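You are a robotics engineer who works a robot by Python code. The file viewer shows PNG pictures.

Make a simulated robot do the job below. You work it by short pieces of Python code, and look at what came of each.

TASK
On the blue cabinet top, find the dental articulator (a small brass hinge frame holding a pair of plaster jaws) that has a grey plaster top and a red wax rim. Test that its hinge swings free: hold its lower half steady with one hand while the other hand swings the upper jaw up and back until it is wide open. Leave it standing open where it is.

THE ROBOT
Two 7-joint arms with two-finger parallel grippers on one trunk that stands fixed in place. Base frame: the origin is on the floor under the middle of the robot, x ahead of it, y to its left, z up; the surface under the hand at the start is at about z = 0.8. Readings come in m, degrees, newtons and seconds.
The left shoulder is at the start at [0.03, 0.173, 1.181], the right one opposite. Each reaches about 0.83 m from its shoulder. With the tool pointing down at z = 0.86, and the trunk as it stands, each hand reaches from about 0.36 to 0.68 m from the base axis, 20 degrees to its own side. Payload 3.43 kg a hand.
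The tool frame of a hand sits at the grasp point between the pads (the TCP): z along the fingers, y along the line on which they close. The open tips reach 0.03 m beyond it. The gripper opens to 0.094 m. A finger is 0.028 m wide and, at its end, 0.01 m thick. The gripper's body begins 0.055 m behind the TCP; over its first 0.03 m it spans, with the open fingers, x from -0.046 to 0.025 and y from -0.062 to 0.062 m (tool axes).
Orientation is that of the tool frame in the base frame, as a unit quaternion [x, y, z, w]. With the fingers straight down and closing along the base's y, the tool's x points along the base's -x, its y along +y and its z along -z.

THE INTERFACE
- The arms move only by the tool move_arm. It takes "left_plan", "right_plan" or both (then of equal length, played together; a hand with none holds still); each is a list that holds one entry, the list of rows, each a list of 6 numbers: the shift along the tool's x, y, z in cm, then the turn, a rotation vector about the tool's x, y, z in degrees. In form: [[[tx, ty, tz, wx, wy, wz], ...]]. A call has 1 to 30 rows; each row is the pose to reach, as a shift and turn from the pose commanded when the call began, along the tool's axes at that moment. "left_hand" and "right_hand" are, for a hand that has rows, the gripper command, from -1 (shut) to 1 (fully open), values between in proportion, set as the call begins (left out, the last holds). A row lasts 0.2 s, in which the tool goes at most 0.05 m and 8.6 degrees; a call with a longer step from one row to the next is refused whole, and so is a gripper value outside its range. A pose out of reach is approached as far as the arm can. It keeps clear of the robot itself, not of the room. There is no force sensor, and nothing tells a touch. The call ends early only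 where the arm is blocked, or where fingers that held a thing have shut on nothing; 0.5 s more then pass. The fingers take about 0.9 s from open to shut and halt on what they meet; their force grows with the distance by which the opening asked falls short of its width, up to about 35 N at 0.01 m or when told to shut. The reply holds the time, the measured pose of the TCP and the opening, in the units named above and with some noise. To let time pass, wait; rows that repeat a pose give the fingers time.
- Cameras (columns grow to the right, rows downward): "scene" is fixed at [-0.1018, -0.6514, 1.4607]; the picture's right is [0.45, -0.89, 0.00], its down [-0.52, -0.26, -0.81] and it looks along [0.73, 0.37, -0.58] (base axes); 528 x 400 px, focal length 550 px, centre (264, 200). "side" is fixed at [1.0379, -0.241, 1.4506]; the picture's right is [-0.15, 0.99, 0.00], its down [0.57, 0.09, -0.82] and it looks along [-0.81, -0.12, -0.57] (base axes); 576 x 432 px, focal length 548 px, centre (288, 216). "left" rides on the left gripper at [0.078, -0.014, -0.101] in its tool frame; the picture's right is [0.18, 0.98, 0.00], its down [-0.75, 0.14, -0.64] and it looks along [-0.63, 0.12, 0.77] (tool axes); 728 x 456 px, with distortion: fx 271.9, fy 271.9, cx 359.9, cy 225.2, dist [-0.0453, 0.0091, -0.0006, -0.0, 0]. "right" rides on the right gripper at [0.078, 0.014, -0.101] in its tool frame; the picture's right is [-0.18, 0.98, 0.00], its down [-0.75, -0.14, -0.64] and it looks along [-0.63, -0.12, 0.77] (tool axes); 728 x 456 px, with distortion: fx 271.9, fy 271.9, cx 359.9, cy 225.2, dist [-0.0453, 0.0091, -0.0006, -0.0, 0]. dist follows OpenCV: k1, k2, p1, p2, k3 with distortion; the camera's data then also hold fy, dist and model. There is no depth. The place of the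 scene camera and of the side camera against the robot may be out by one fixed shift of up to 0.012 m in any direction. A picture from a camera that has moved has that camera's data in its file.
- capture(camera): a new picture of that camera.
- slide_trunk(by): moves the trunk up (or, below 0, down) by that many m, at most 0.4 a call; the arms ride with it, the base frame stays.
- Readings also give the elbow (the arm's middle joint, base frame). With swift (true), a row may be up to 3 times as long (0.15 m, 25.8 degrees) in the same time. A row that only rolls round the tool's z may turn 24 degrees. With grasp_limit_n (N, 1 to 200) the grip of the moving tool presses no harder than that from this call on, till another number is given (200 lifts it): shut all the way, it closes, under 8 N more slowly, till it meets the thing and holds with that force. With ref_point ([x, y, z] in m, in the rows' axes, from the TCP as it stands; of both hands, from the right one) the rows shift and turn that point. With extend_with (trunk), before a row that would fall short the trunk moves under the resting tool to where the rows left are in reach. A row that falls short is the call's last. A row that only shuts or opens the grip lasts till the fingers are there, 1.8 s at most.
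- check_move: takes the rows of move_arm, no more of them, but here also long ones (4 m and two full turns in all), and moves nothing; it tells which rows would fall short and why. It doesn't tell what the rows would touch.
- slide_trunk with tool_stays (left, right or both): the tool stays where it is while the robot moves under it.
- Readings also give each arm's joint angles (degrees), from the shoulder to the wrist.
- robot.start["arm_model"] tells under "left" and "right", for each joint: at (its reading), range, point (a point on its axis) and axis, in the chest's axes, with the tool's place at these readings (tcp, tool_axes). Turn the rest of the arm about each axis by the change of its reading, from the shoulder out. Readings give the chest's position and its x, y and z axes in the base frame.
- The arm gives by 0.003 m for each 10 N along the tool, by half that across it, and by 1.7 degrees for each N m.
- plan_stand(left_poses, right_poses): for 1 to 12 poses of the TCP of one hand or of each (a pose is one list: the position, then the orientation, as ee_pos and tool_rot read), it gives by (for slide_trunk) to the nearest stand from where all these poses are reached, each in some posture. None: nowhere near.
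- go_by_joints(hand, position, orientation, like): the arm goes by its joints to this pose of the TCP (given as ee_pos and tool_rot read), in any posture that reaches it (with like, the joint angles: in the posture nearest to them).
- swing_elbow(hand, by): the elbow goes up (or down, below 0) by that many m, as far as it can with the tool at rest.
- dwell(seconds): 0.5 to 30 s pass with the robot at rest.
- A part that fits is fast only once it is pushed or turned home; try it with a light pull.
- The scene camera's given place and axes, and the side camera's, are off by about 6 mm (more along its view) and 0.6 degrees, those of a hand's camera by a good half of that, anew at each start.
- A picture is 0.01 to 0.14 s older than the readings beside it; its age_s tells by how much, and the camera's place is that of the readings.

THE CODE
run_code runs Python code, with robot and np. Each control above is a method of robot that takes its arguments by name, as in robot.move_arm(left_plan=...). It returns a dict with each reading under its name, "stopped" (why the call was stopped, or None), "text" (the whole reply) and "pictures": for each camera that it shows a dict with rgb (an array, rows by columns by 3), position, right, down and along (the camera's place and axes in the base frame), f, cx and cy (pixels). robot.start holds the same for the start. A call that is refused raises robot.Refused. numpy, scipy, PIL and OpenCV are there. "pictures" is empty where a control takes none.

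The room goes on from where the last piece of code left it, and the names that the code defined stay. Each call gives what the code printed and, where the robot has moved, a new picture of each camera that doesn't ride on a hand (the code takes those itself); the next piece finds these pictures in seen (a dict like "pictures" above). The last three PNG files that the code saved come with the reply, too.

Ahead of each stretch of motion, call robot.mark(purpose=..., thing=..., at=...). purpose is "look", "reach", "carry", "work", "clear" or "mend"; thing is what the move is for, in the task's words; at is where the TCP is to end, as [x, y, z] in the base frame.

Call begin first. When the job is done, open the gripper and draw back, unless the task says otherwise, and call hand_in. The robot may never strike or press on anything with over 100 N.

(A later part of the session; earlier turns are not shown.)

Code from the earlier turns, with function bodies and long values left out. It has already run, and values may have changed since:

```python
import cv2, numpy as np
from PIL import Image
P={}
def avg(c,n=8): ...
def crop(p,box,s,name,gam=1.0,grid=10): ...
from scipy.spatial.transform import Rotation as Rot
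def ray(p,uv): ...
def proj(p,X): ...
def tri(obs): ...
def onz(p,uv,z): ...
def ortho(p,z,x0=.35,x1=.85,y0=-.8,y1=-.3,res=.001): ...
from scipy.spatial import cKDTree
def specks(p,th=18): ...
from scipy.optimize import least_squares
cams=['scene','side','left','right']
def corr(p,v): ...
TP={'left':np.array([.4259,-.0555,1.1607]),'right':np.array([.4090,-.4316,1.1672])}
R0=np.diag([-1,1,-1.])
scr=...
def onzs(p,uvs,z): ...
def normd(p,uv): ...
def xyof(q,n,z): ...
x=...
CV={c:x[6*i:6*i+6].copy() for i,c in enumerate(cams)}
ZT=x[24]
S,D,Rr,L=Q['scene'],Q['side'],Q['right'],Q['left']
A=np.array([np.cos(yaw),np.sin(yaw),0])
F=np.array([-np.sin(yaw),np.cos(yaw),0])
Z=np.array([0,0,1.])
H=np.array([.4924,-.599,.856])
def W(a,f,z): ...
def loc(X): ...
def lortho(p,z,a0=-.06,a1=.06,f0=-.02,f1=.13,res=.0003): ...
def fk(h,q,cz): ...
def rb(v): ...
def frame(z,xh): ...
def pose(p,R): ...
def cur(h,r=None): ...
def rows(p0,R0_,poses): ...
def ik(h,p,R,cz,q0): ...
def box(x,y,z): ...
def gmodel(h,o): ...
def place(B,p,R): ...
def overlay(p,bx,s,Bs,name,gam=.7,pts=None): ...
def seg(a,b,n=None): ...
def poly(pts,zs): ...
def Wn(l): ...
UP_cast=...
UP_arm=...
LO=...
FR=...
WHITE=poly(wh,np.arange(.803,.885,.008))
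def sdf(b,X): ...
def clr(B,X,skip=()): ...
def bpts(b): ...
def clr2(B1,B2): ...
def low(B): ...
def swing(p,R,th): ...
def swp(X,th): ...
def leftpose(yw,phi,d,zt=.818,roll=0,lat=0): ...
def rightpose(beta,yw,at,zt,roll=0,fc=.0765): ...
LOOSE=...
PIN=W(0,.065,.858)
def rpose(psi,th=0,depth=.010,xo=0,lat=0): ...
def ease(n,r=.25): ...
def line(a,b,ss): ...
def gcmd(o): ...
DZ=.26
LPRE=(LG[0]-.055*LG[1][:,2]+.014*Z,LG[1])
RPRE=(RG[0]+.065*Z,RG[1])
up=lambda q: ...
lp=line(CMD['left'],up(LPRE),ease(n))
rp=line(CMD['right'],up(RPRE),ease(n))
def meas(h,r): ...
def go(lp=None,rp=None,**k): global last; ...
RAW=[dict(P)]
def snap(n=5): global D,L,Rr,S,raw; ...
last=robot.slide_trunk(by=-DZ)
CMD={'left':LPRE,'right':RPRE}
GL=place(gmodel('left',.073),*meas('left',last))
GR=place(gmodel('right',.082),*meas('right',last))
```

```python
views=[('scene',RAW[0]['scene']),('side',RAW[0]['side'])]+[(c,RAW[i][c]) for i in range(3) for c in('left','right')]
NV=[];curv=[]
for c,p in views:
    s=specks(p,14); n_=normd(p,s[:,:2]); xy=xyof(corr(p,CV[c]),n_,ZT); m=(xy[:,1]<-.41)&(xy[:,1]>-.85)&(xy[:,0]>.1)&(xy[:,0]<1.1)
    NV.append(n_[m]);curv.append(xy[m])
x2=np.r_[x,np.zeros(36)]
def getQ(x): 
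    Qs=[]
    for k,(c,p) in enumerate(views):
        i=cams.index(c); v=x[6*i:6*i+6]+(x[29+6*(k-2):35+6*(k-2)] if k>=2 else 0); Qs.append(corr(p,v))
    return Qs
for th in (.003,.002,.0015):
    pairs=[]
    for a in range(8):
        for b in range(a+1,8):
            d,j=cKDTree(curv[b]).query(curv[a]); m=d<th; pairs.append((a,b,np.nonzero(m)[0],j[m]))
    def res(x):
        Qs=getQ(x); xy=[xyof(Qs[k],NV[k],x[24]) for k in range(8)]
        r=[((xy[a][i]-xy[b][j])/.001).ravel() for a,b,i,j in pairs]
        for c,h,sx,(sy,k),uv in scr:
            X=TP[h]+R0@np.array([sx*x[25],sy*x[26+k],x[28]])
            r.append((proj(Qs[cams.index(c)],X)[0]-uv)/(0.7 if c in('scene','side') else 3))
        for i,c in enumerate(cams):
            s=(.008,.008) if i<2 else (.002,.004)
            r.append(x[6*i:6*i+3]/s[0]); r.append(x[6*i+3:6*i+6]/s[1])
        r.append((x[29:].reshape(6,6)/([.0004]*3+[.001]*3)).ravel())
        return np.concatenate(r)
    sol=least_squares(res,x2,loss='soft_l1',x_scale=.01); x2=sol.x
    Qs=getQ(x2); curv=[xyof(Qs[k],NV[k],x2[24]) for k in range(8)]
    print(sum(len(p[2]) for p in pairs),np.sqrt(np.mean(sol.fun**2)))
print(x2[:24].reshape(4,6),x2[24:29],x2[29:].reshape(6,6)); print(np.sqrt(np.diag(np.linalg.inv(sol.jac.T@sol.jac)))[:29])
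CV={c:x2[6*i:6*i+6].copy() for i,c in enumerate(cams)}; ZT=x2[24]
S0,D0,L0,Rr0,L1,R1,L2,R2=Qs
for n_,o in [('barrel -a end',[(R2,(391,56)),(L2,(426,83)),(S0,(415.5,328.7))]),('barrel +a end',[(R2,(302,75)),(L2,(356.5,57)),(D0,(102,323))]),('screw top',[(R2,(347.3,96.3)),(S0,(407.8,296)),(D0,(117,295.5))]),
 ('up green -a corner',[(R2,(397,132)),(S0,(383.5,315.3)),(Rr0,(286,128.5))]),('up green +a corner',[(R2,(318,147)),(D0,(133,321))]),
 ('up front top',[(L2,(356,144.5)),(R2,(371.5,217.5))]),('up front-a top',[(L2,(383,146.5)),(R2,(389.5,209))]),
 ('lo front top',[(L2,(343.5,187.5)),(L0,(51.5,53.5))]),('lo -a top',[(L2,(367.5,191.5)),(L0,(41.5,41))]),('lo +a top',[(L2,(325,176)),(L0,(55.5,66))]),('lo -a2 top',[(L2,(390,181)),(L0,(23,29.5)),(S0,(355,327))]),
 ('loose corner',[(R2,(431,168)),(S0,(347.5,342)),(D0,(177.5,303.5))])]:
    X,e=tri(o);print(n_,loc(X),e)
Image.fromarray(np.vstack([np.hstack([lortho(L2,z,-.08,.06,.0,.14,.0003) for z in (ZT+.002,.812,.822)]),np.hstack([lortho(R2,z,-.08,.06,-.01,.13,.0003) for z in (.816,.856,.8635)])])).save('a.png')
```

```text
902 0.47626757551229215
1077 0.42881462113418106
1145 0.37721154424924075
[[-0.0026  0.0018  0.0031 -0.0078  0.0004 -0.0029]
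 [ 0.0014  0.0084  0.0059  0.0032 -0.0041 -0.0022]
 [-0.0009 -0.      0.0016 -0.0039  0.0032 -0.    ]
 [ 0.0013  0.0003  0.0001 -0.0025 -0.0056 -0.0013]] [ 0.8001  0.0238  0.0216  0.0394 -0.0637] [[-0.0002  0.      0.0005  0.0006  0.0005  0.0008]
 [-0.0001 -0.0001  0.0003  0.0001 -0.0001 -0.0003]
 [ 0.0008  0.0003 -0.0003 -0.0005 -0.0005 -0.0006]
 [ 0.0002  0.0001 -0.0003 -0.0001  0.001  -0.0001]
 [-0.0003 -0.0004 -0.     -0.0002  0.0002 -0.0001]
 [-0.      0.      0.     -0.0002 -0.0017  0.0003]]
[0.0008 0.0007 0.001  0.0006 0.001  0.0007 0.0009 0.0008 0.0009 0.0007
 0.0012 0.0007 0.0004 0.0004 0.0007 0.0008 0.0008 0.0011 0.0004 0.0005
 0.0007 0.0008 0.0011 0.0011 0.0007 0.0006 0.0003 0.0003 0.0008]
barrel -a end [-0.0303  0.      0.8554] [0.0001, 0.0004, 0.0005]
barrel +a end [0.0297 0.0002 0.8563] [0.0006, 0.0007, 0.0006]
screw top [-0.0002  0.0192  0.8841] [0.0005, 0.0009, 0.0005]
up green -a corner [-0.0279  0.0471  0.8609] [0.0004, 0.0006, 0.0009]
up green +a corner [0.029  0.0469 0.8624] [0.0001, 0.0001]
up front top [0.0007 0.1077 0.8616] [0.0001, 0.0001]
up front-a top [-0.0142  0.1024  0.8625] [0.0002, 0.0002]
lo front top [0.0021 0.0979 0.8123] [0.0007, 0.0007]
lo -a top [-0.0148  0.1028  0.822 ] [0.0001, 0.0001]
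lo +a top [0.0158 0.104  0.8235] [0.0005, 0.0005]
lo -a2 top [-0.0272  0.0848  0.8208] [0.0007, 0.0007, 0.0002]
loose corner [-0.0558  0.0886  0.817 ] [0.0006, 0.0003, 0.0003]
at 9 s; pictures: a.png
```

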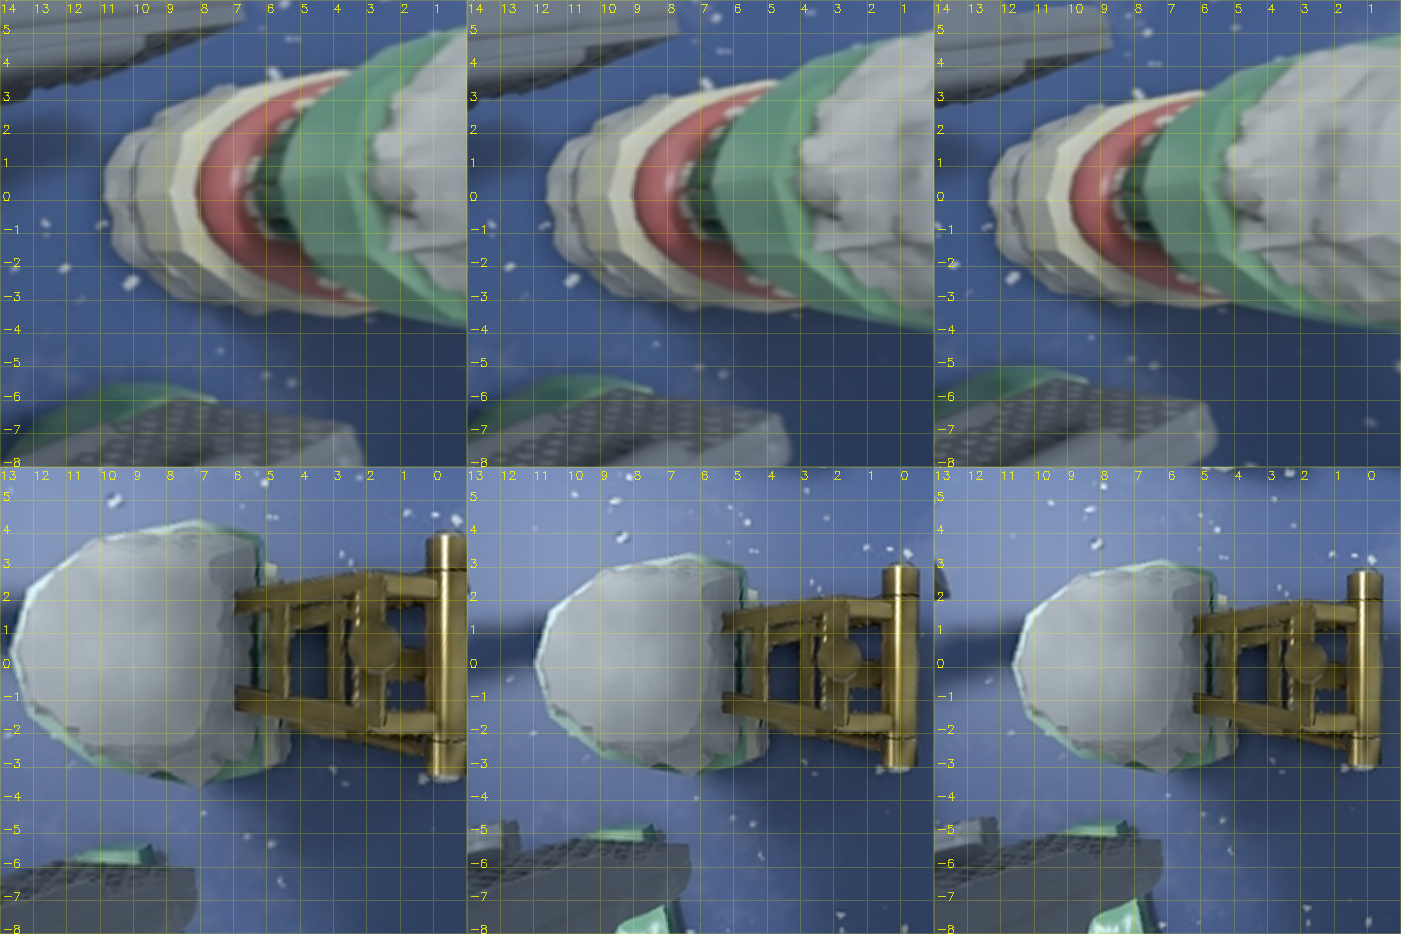

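```python
half=[(0,.108),(.015,.103),(.0275,.085),(.0318,.063),(.0285,.047)]
OUT=np.array(half+[(-a,f) for a,f in half[:0:-1]])
UP_cast=Wn(np.vstack([poly(OUT,[.851,.857,.862]),poly((OUT-[0,.074])*.93+[0,.074],[.868]),poly((OUT-[0,.074])*.78+[0,.074],[.879])]))
LO=Wn(np.vstack([poly(OUT,[.802,.811,.821]),poly((OUT-[0,.074])*.9+[0,.074],[.830]),poly((OUT-[0,.074])*.78+[0,.074],[.84])]))
_g=gmodel
def gmodel(h,o):
    B=_g(h,o)
    for k,g in (('p',1),('m',-1)):
        B['tip'+k]=box((-.013,.013),(g*o/2,g*(o/2+.010)),(.0,.03))
        B['fin'+k]=box((-.014,.014),(g*o/2,g*(o/2+.015)),(-.07,.002))
    return B
for args in [(13,16,.004,.8225,0,.0013),(12,16,.004,.8225,0,.001),(11,15.5,.003,.823,0,.001)]:
    LG=leftpose(*args); w=LG[0]-.205*LG[1][:,2]
    ss=ease(10); lp=line(CMD['left'],LG,ss)
    print(args,np.linalg.norm(w-[.03,.1734,.922]))
    for q in lp[1::2]:
        B=place(gmodel('left',.069),*q); print('  ',*clr(B,LOOSE),*clr(B,LO),*clr(B,UP_cast),*low(B))
    print(clr2(B,GR),robot.check_move(left_plan=[rows(*CMD['left'],lp)])['text'])
```

```text
(13, 16, 0.004, 0.8225, 0, 0.0013) 0.6202005545516425
   11.5 tipp 31.0 tipm 21.5 tipm 31.8 box
   7.1 tipp 17.9 tipm 13.6 tipm 23.7 box
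   3.9 finp 10.1 tipm 9.2 tipp 15.6 box
   1.2 finp 4.2 tipm 11.0 tipm 7.6 box
   0.9 finp 2.3 tipp 11.6 finm 3.8 box
(np.float64(51.3), 'cam', 'box') every row is in reach
(12, 16, 0.004, 0.8225, 0, 0.001) 0.6215194998301141
   11.5 tipp 30.9 tipm 21.5 tipm 31.7 box
   7.2 tipp 17.9 tipm 13.6 tipm 23.7 box
   4.4 finp 10.1 tipm 9.2 tipm 15.6 box
   2.0 finp 4.4 tipm 11.1 tipm 7.6 box
   1.4 finp 2.2 tipp 12.0 finm 3.8 box
(np.float64(51.6), 'cam', 'box') every row is in reach
(11, 15.5, 0.003, 0.823, 0, 0.001) 0.6214618028724099
   11.5 tipp 31.0 tipm 21.5 tipm 31.7 box
   7.3 tipp 18.0 tipm 13.7 tipm 23.6 box
   4.7 finp 10.2 tipm 9.0 tipm 15.4 box
   2.5 finp 4.4 tipm 10.9 tipm 7.3 box
   1.7 finp 3.1 tipp 12.2 finm 3.4 box
(np.float64(53.9), 'cam', 'box') every row is in reach
at 9 s; pictures: scene, side
```

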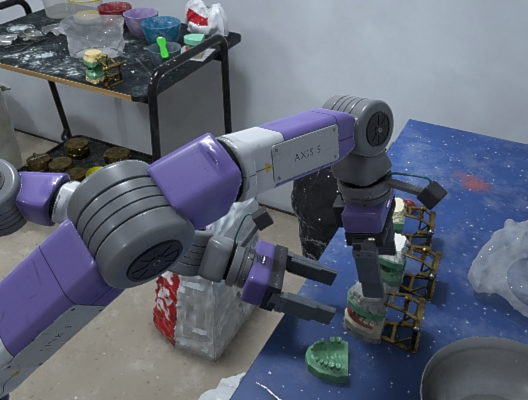

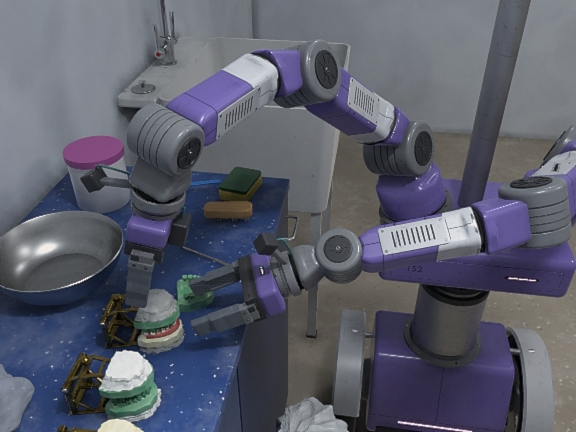

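```python
LG=leftpose(12,16,.004,.8225,0,.001)
robot.mark(purpose='reach',thing='lower half of the articulator',at=list(map(float,LG[0])))
r=go(line(CMD['left'],LG,ease(11,.4)),left_hand=gcmd(.069))
snap()
GL=place(gmodel('left',r['left_opening']),*meas('left',last))
crop(L,(220,0,520,280),4,'a.png',.8);crop(Rr,(220,40,520,300),4,'b.png',.8)
Image.fromarray(np.hstack([crop(S,(290,270,430,390),6,None,.7),crop(D,(95,260,245,380),6,None,.7)])).save('c.png')
```

```text
t: 11.8
left_ee_pos: [0.473, -0.501, 0.8312]
left_tool_rot: [0.651, -0.466, 0.487, 0.35]
left_opening: 0.069
left_joint angles: [-47.5, 96.2, 9.0, 26.3, 63.1, 13.3, 90.1]
left_elbow: [0.2419, -0.0741, 0.9369]
right_ee_pos: [0.4839, -0.5287, 0.9431]
right_tool_rot: [0.738, -0.662, 0.095, 0.086]
right_opening: 0.0819
right_joint angles: [28.6, 31.9, 6.7, 54.6, -35.1, 78.7, -117.6]
right_elbow: [0.21, -0.3458, 1.1277]
left joints allow a turn about the tool's z of: [320.0, -90.0]
trunk travel left (down, up): [-0.038, 0.372]
chest position: [0.0005, 0.0005, 0.9219]
chest axes: [[1.0, 0.0, 0.0], [0.0, 1.0, -0.0001], [0.0, 0.0001, 1.0]]
stopped None
left err mm (a,f,z) [-1.9  1.5  0.4] deg [ 0.1  -0.33 -0.14]
right err mm (a,f,z) [-0.4  0.6  0.8] deg [-0.17 -0.27  0.36]
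at 12 s; pictures: scene, side, a.png, b.png, c.png
```

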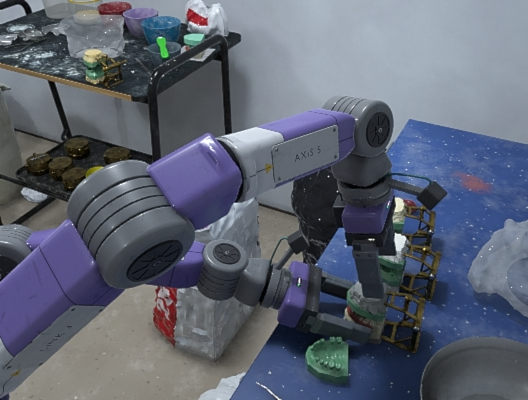

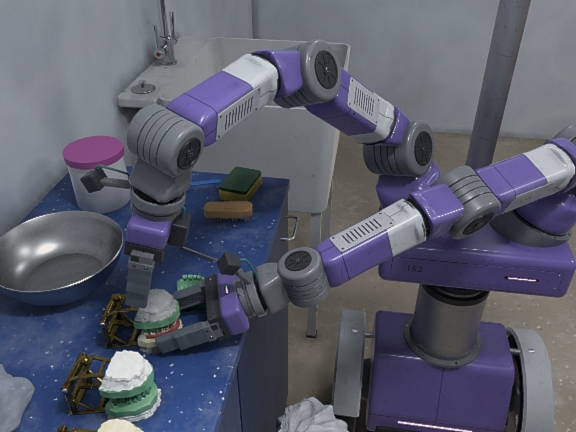

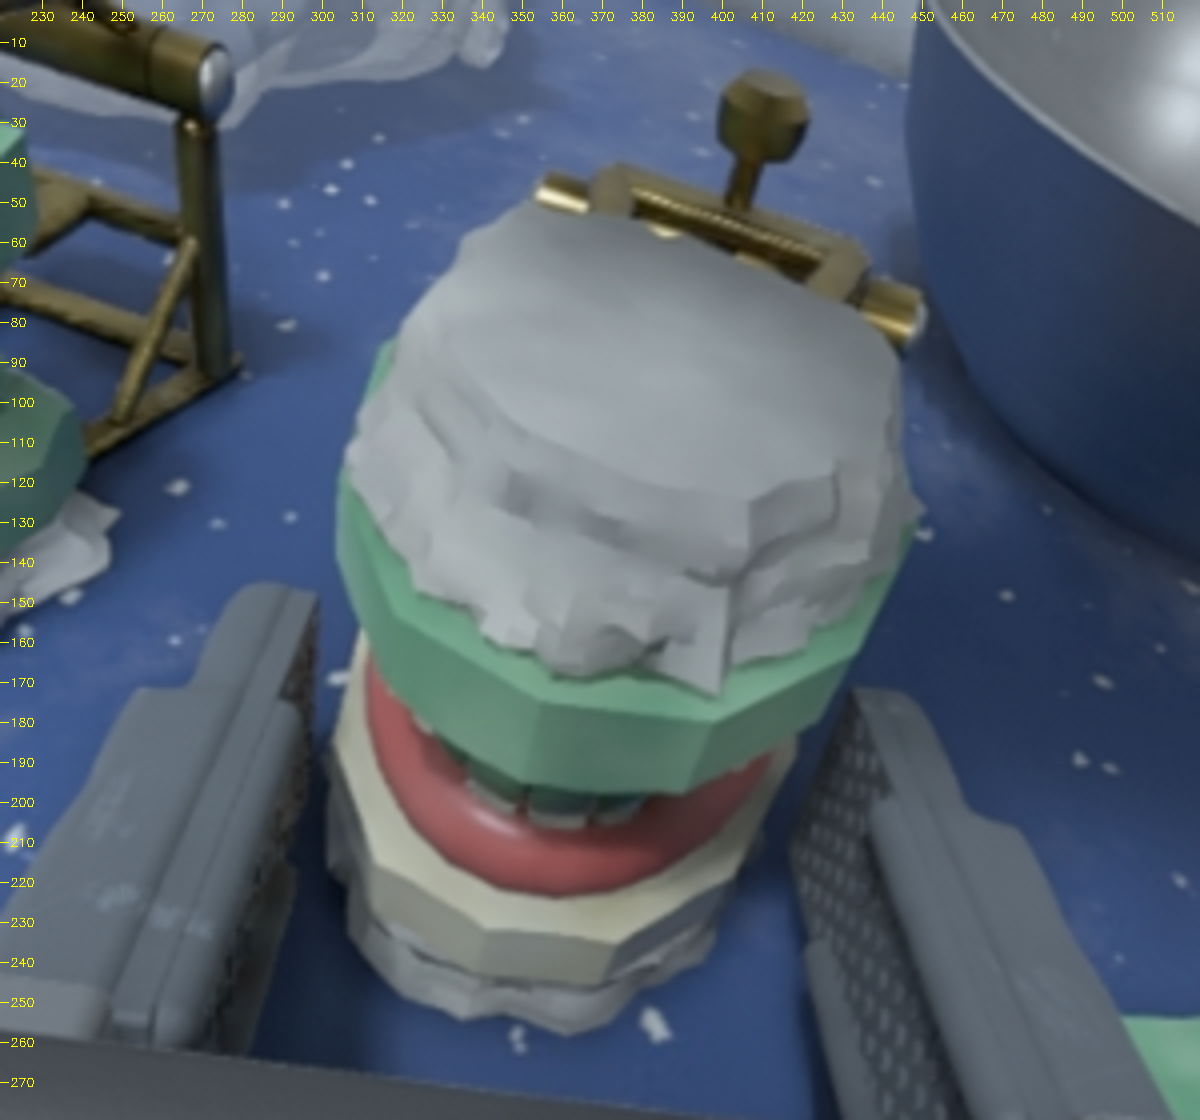

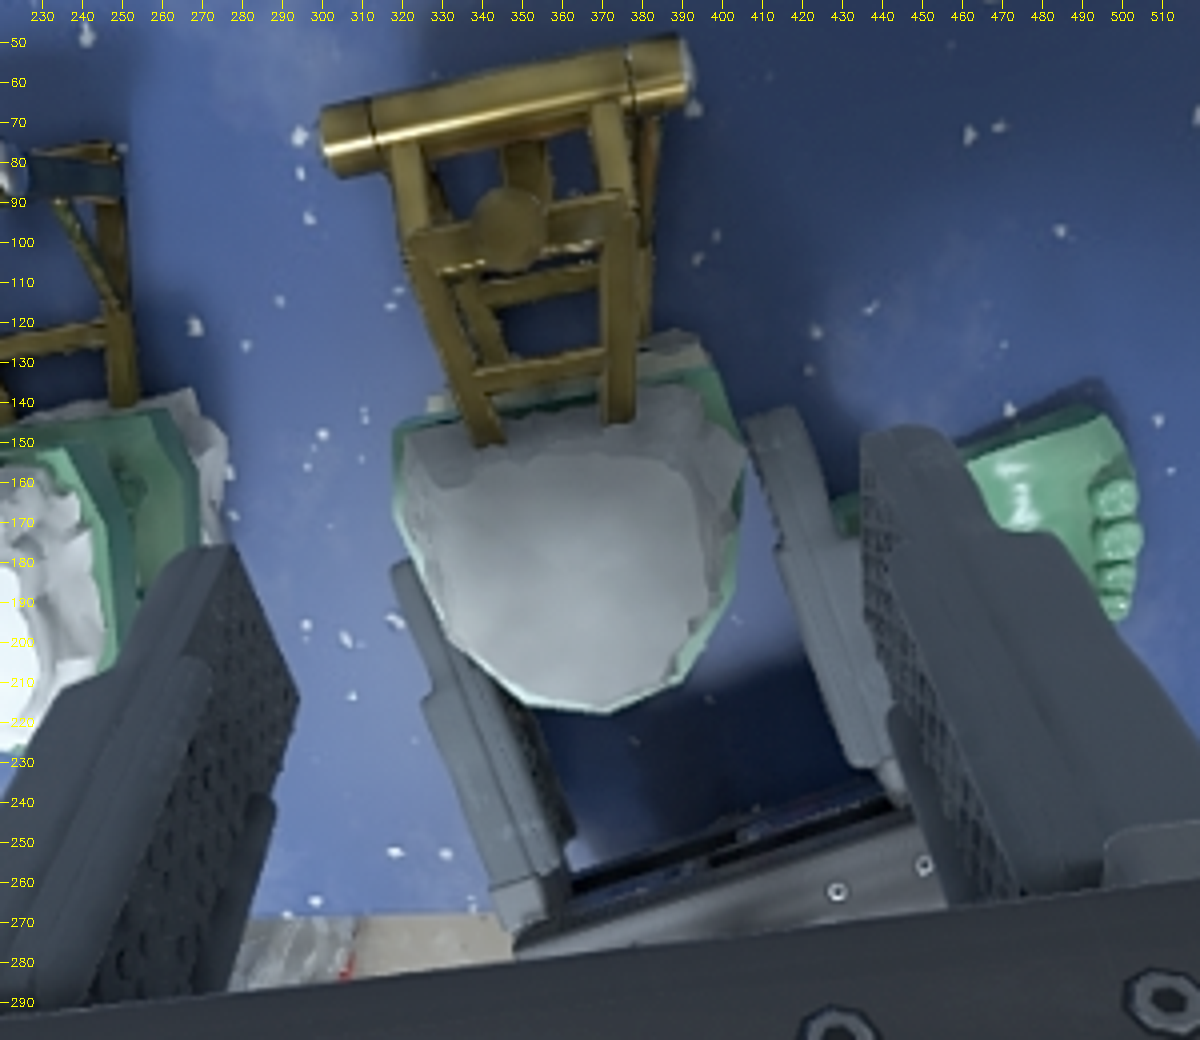

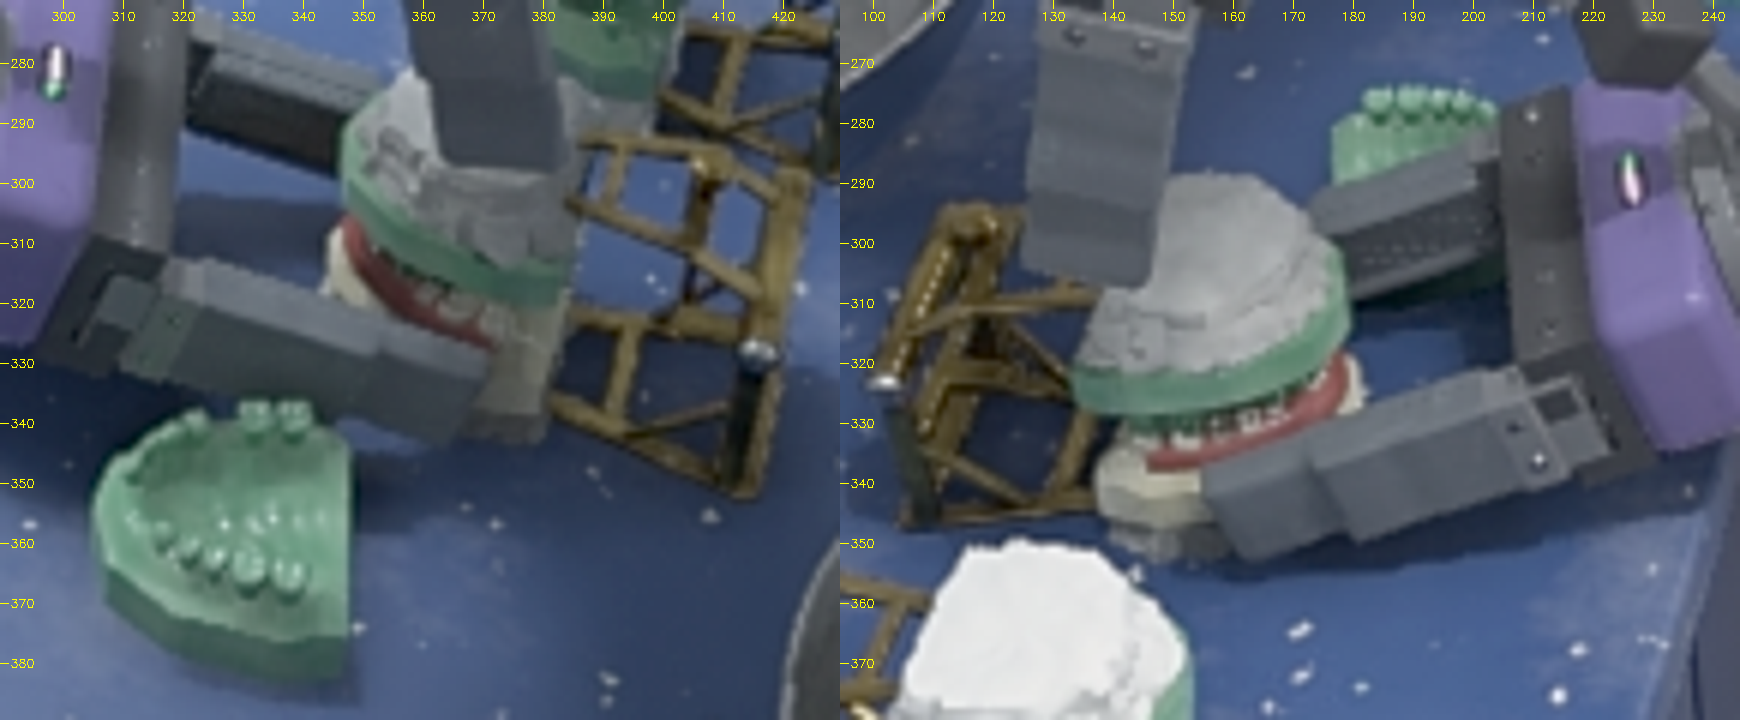

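```python
robot.mark(purpose='work',thing='lower half of the articulator (hold it steady)',at=list(map(float,LG[0])))
r=go([LG],left_hand=-1,grasp_limit_n=18)
snap()
def show():
    Image.fromarray(np.hstack([crop(L,(250,0,500,280),3,None,.8),crop(Rr,(250,20,500,300),3,None,.8)])).save('a.png')
    Image.fromarray(np.hstack([crop(S,(320,230,460,370),6,None,.7),crop(D,(60,225,210,365),6,None,.7)])).save('b.png')
show()
```

```text
t: 13.8
left_ee_pos: [0.4751, -0.4997, 0.8313]
left_tool_rot: [0.65, -0.466, 0.487, 0.351]
left_opening: 0.0263
left_joint angles: [-47.7, 96.6, 8.0, 25.5, 62.8, 13.8, 91.2]
left_elbow: [0.2389, -0.0716, 0.9366]
right_ee_pos: [0.484, -0.5288, 0.943]
right_tool_rot: [0.738, -0.662, 0.095, 0.086]
right_opening: 0.0819
right_joint angles: [28.6, 31.9, 6.7, 54.6, -35.1, 78.7, -117.6]
right_elbow: [0.21, -0.3458, 1.1277]
left joints allow a turn about the tool's z of: [320.0, -90.0]
trunk travel left (down, up): [-0.038, 0.372]
chest position: [0.0006, 0.0004, 0.9219]
chest axes: [[1.0, 0.0, -0.0001], [0.0, 1.0, 0.0], [0.0001, 0.0, 1.0]]
stopped in row 1 (left hand): the held thing left the tool; the commanded pose is now the measured one
stopped stopped in row 1 (left hand): the held thing left the tool; the commanded pose is now the measured one
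left err mm (a,f,z) [0.4 2.5 0.5] deg [-0.02 -0.22 -0.14]
right err mm (a,f,z) [-0.3  0.5  0.7] deg [-0.17 -0.27  0.36]
at 15 s; pictures: scene, side, a.png, b.png
```

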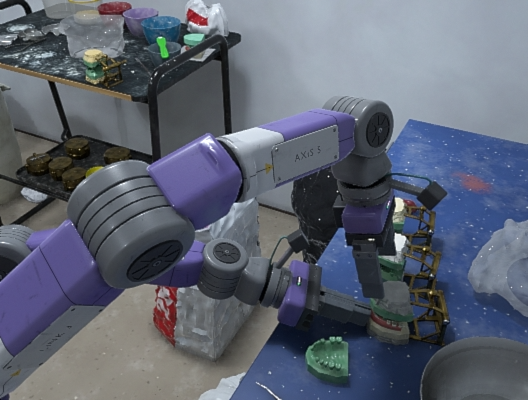

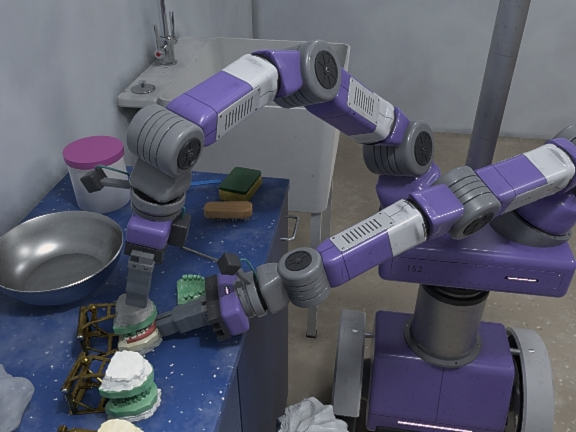

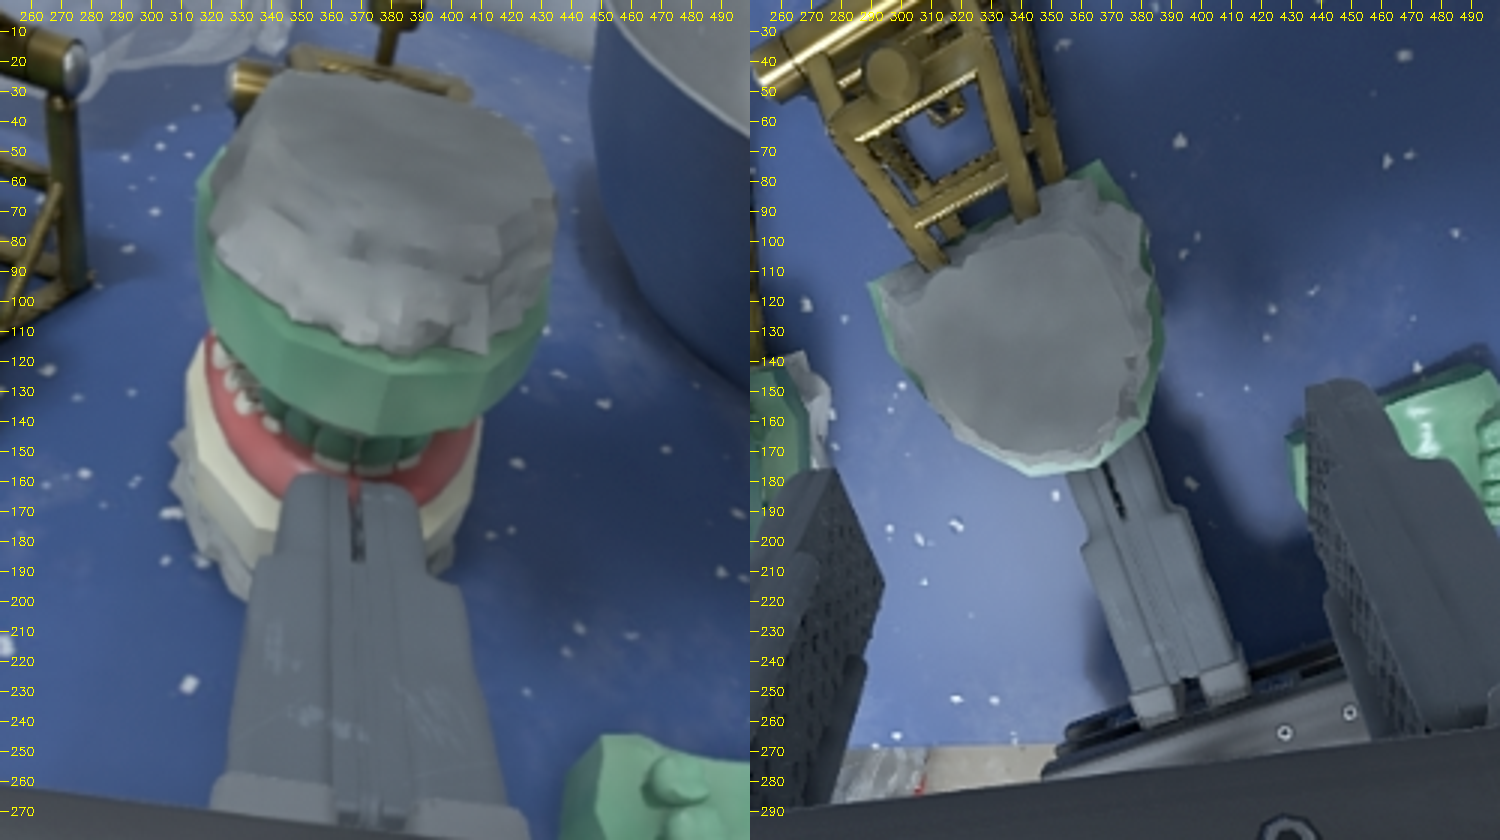

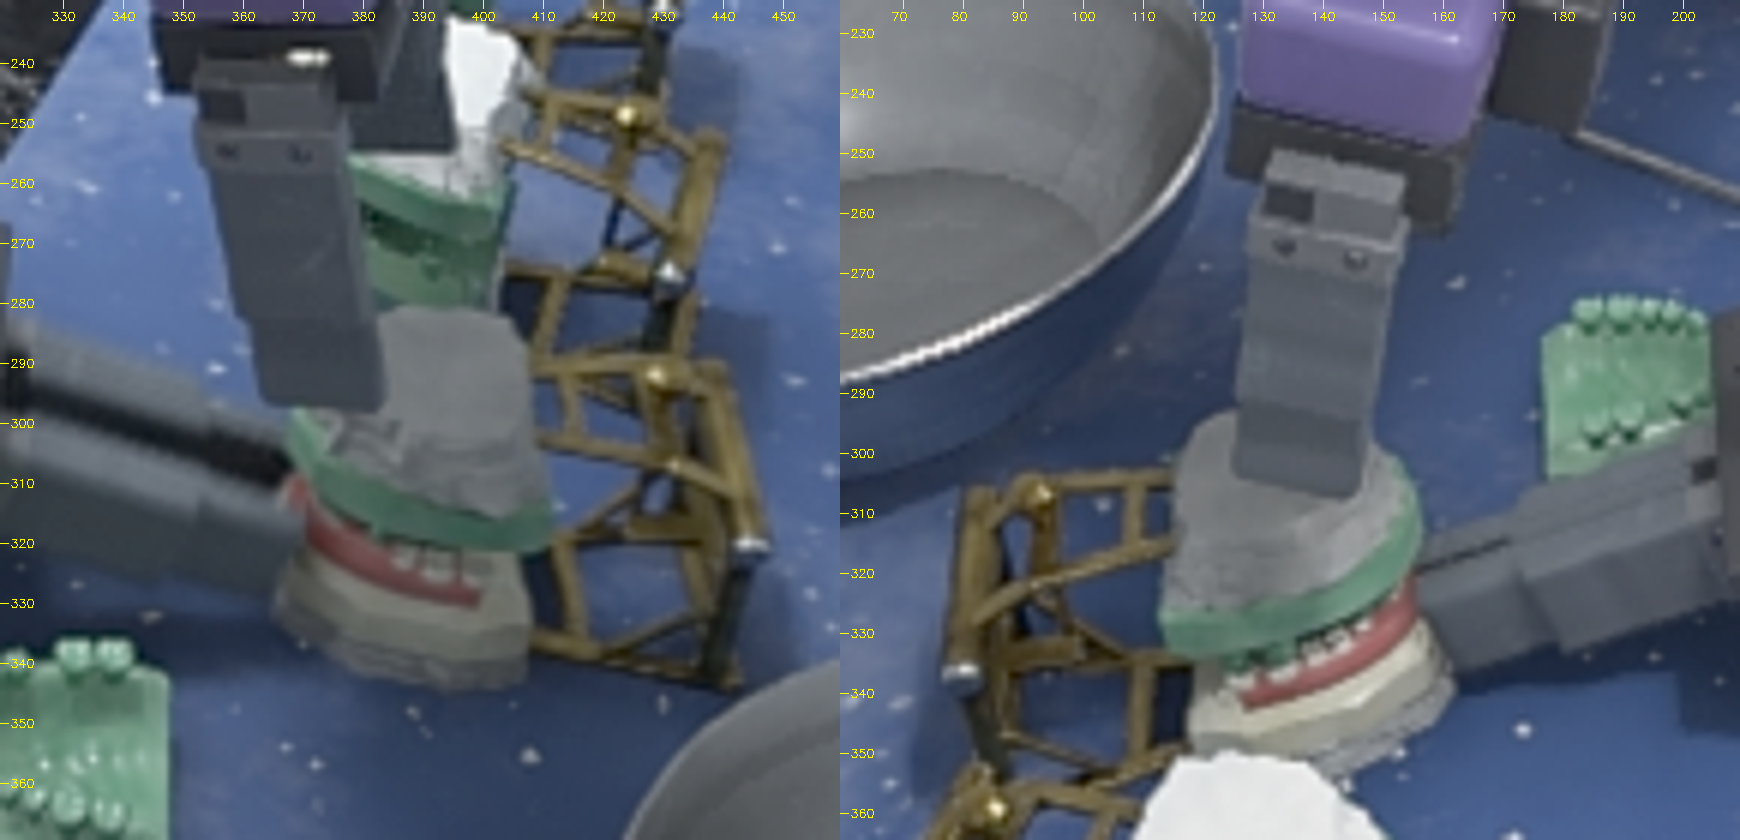

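```python
crop(Rr,(230,0,450,200),5,'a.png',.8)
Image.fromarray(np.hstack([crop(S,(355,265,455,355),8,None,.7),crop(D,(65,280,175,370),8,None,.7)])).save('b.png')
crop(L,(280,0,480,220),5,'c.png',.8)
for n_,o in [('up green -a corner',[(Rr,(366,73.5)),(S,(411.5,314))]),('up green +a corner',[(Rr,(289,114)),(D,(113,326.5))]),('screw top',[(Rr,(295,44.5)),(S,(430,291)),(D,(91,305.5))]),('front',[(Rr,(363,176.5)),(L,(378.5,122))])]:
    X,e=tri(o);print(n_,loc(X),e)
print(loc(onz(S,(444.5,320.5),.856)),loc(onz(D,(79.5,336.5),.856)))
```

```text
up green -a corner [-0.0132  0.0087  0.8639] [0.0011, 0.0011]
up green +a corner [0.0423 0.0219 0.864 ] [0.0001, 0.0001]
screw top [ 0.0222 -0.0111  0.8842] [0.0015, 0.0026, 0.0012]
front [-0.0001  0.0733  0.8633] [0.0008, 0.0008]
[-0.0014 -0.0365  0.856 ] [ 0.0558 -0.0233  0.856 ]
at 15 s; pictures: a.png, b.png, c.png
```

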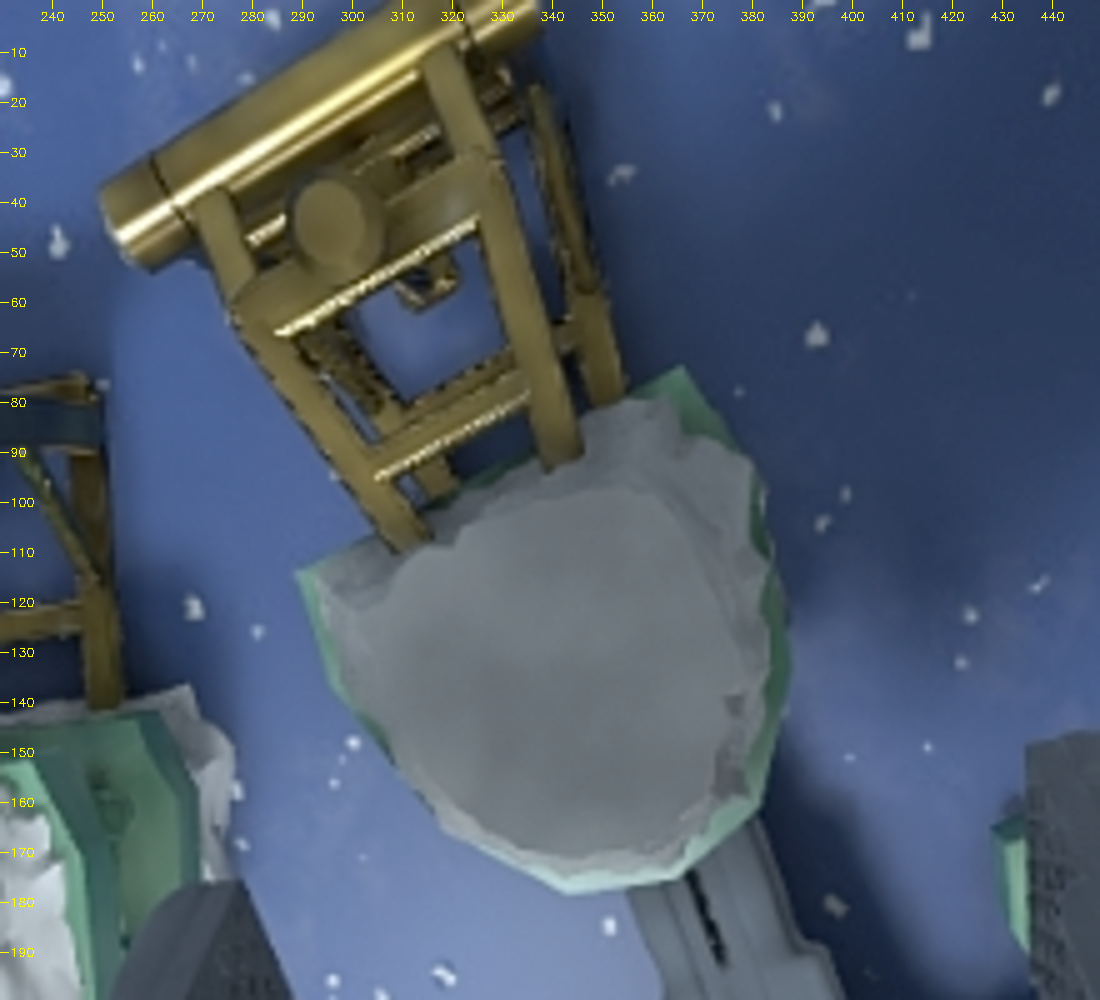

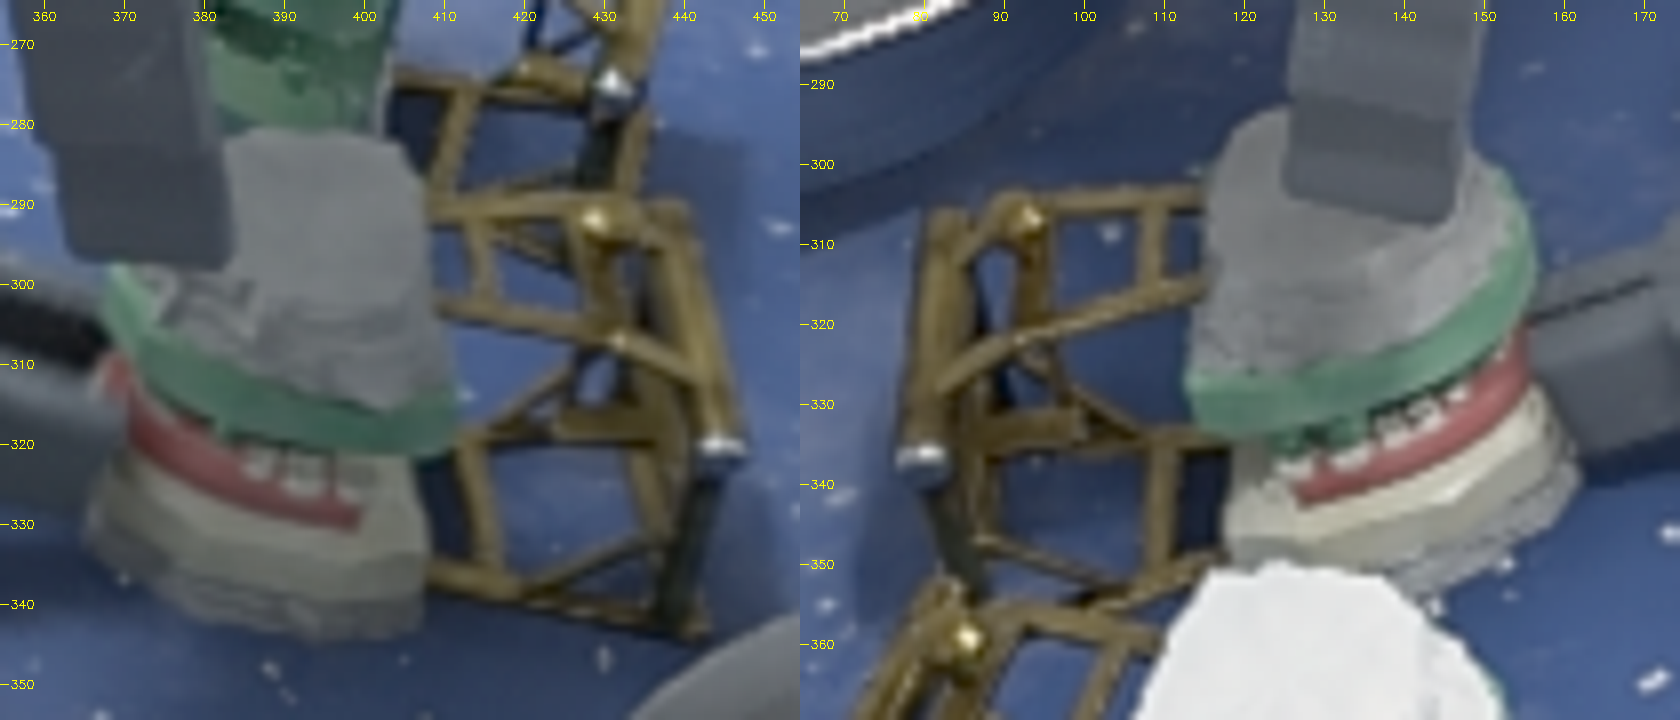

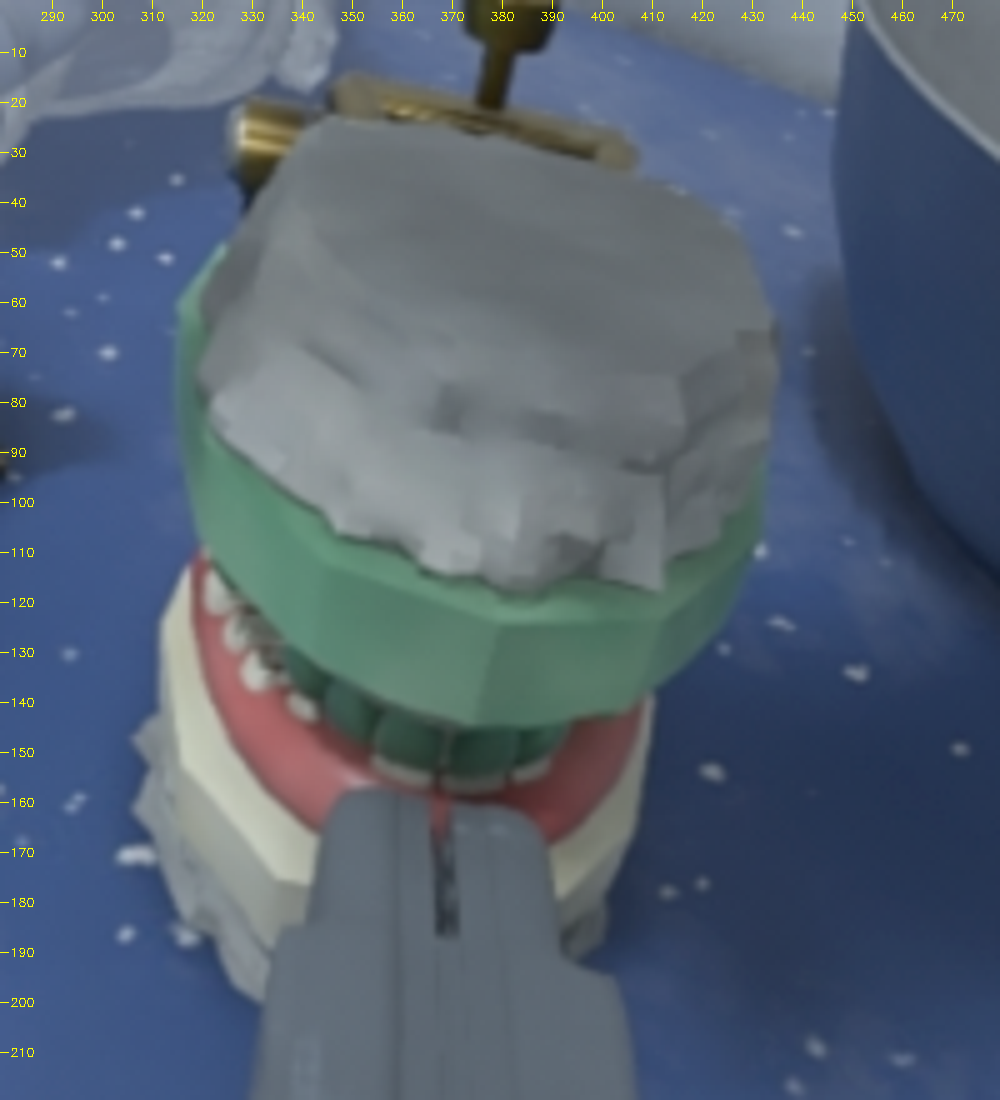

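```python
H0,A0,F0=H.copy(),A.copy(),F.copy()
def loc0(X): return np.array([(X-H0)@A0,(X-H0)@F0,X[2]])
tol=lambda X:np.array([loc(q) for q in X])
UPl,LOl,FRl,ARl=tol(UP_cast),tol(LO),tol(FR),tol(UP_arm)
def setobj(a,f,dy):
    global H,A,F,UP_cast,LO,FR,UP_arm,PIN,OBJ
    OBJ=(a,f,dy); y=np.radians(6.6+dy); A=np.array([np.cos(y),np.sin(y),0]);F=np.array([-np.sin(y),np.cos(y),0]); H=H0+a*A0+f*F0
    UP_cast,LO,FR,UP_arm=Wn(UPl),Wn(LOl),Wn(FRl),Wn(ARl); PIN=W(0,.063,.857)
CMD['left']=meas('left',last)
GOAL=(0.0,.018,0.)
setobj(*GOAL)
LG2=leftpose(11.5,18,.017,.819,0,0); w=LG2[0]-.205*LG2[1][:,2]; print('reach',np.linalg.norm(w-[.03,.1734,.922]))
B=place(gmodel('left',.069),*LG2); print(*clr(B,LOOSE),*clr(B,LO),*clr(B,UP_cast),*low(B))
RG2=rpose(12,depth=.010); print(clr2(place(gmodel('left',.062),*LG2),place(gmodel('right',.063),*RG2)),clr2(B,place(gmodel('right',.063),*RG2)))
print('jaw sweep vs left',[clr(place(gmodel('left',.062),*LG2),swp(UP_cast,t)) for t in (0,5,10,20,30,40)])
LPRE2=(LG2[0]-.05*LG2[1][:,2]+.002*Z,LG2[1]); B=place(gmodel('left',.069),*LPRE2); print('pre',*clr(B,LOOSE),*clr(B,LO),*clr(B,UP_cast),clr2(B,place(gmodel('right',.063),*RG2)))
setobj(.0264,-.030,13.2)
RG1=rpose(12,depth=.010)
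ss=ease(12,.35); a0=CMD['right']
rp=[]
for s in ss:
    u=min(1,s/.65); u=1-(1-u)**2; p_,R_=line(a0,RG1,[u])[0]; p_[2]=a0[0][2]+(RG1[0][2]-a0[0][2])*s**1.3; rp.append((p_,R_))
lp=line(CMD['left'],LPRE2,ss)
for a_,b_ in zip(lp,rp):
    BL=place(gmodel('left',.069),*a_);BR=place(gmodel('right',.082),*b_); print(*clr(BL,LOOSE),'|',*clr(BR,UP_cast),*clr(BR,WHITE),'|',*clr2(BL,BR))
print(robot.check_move(left_plan=[rows(*CMD['left'],lp+[LPRE2,LG2])],right_plan=[rows(*CMD['right'],rp+[RG2,RG2])])['text'])
_=overlay(Rr,(230,0,450,200),5,[],'a.png',pts=np.vstack([Wn(poly(OUT,[.862])),seg(H-.03*A,H+.03*A)]))
```

```text
reach 0.6214300598237709
2.6 finp 1.1 tipp 10.8 finp 3.8 box
(np.float64(2.6), 'finp', 'tipp') (np.float64(2.6), 'finp', 'tipp')
jaw sweep vs left [(np.float64(8.7), 'finp'), (np.float64(14.6), 'finp'), (np.float64(21.3), 'finp'), (np.float64(33.5), 'body'), (np.float64(42.7), 'tipp'), (np.float64(50.8), 'tipp')]
pre 12.6 tipp 17.0 tipm 13.6 tipm (np.float64(17.4), 'tipp', 'tipp')
2.6 finp | 36.6 tipm 45.6 tipm | 55.6 cam box
2.9 finp | 35.0 tipm 43.0 tipm | 60.8 cam box
3.4 finp | 31.7 tipm 38.6 tipm | 67.1 tipp tipp
3.9 finp | 26.9 tipm 33.5 tipm | 65.2 tipp tipp
5.7 finp | 21.5 tipm 27.6 tipm | 65.1 tipp tipp
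7.5 tipp | 17.3 tipm 23.0 tipm | 65.5 tipm tipm
7.8 tipp | 14.5 tipm 21.6 tipm | 65.7 tipm tipm
8.0 tipp | 11.1 tipm 21.7 tipm | 66.8 tipm tipm
9.6 tipp | 9.2 tipm 19.3 finm | 69.6 tipm tipm
11.2 tipp | 9.2 tipm 17.9 finm | 71.9 tipm tipm
12.2 tipp | 9.2 tipm 18.0 finm | 72.9 tipm finm
12.6 tipp | 9.2 tipm 18.0 finm | 73.2 tipm finm
every row is in reach
at 15 s; pictures: scene, side, a.png
```

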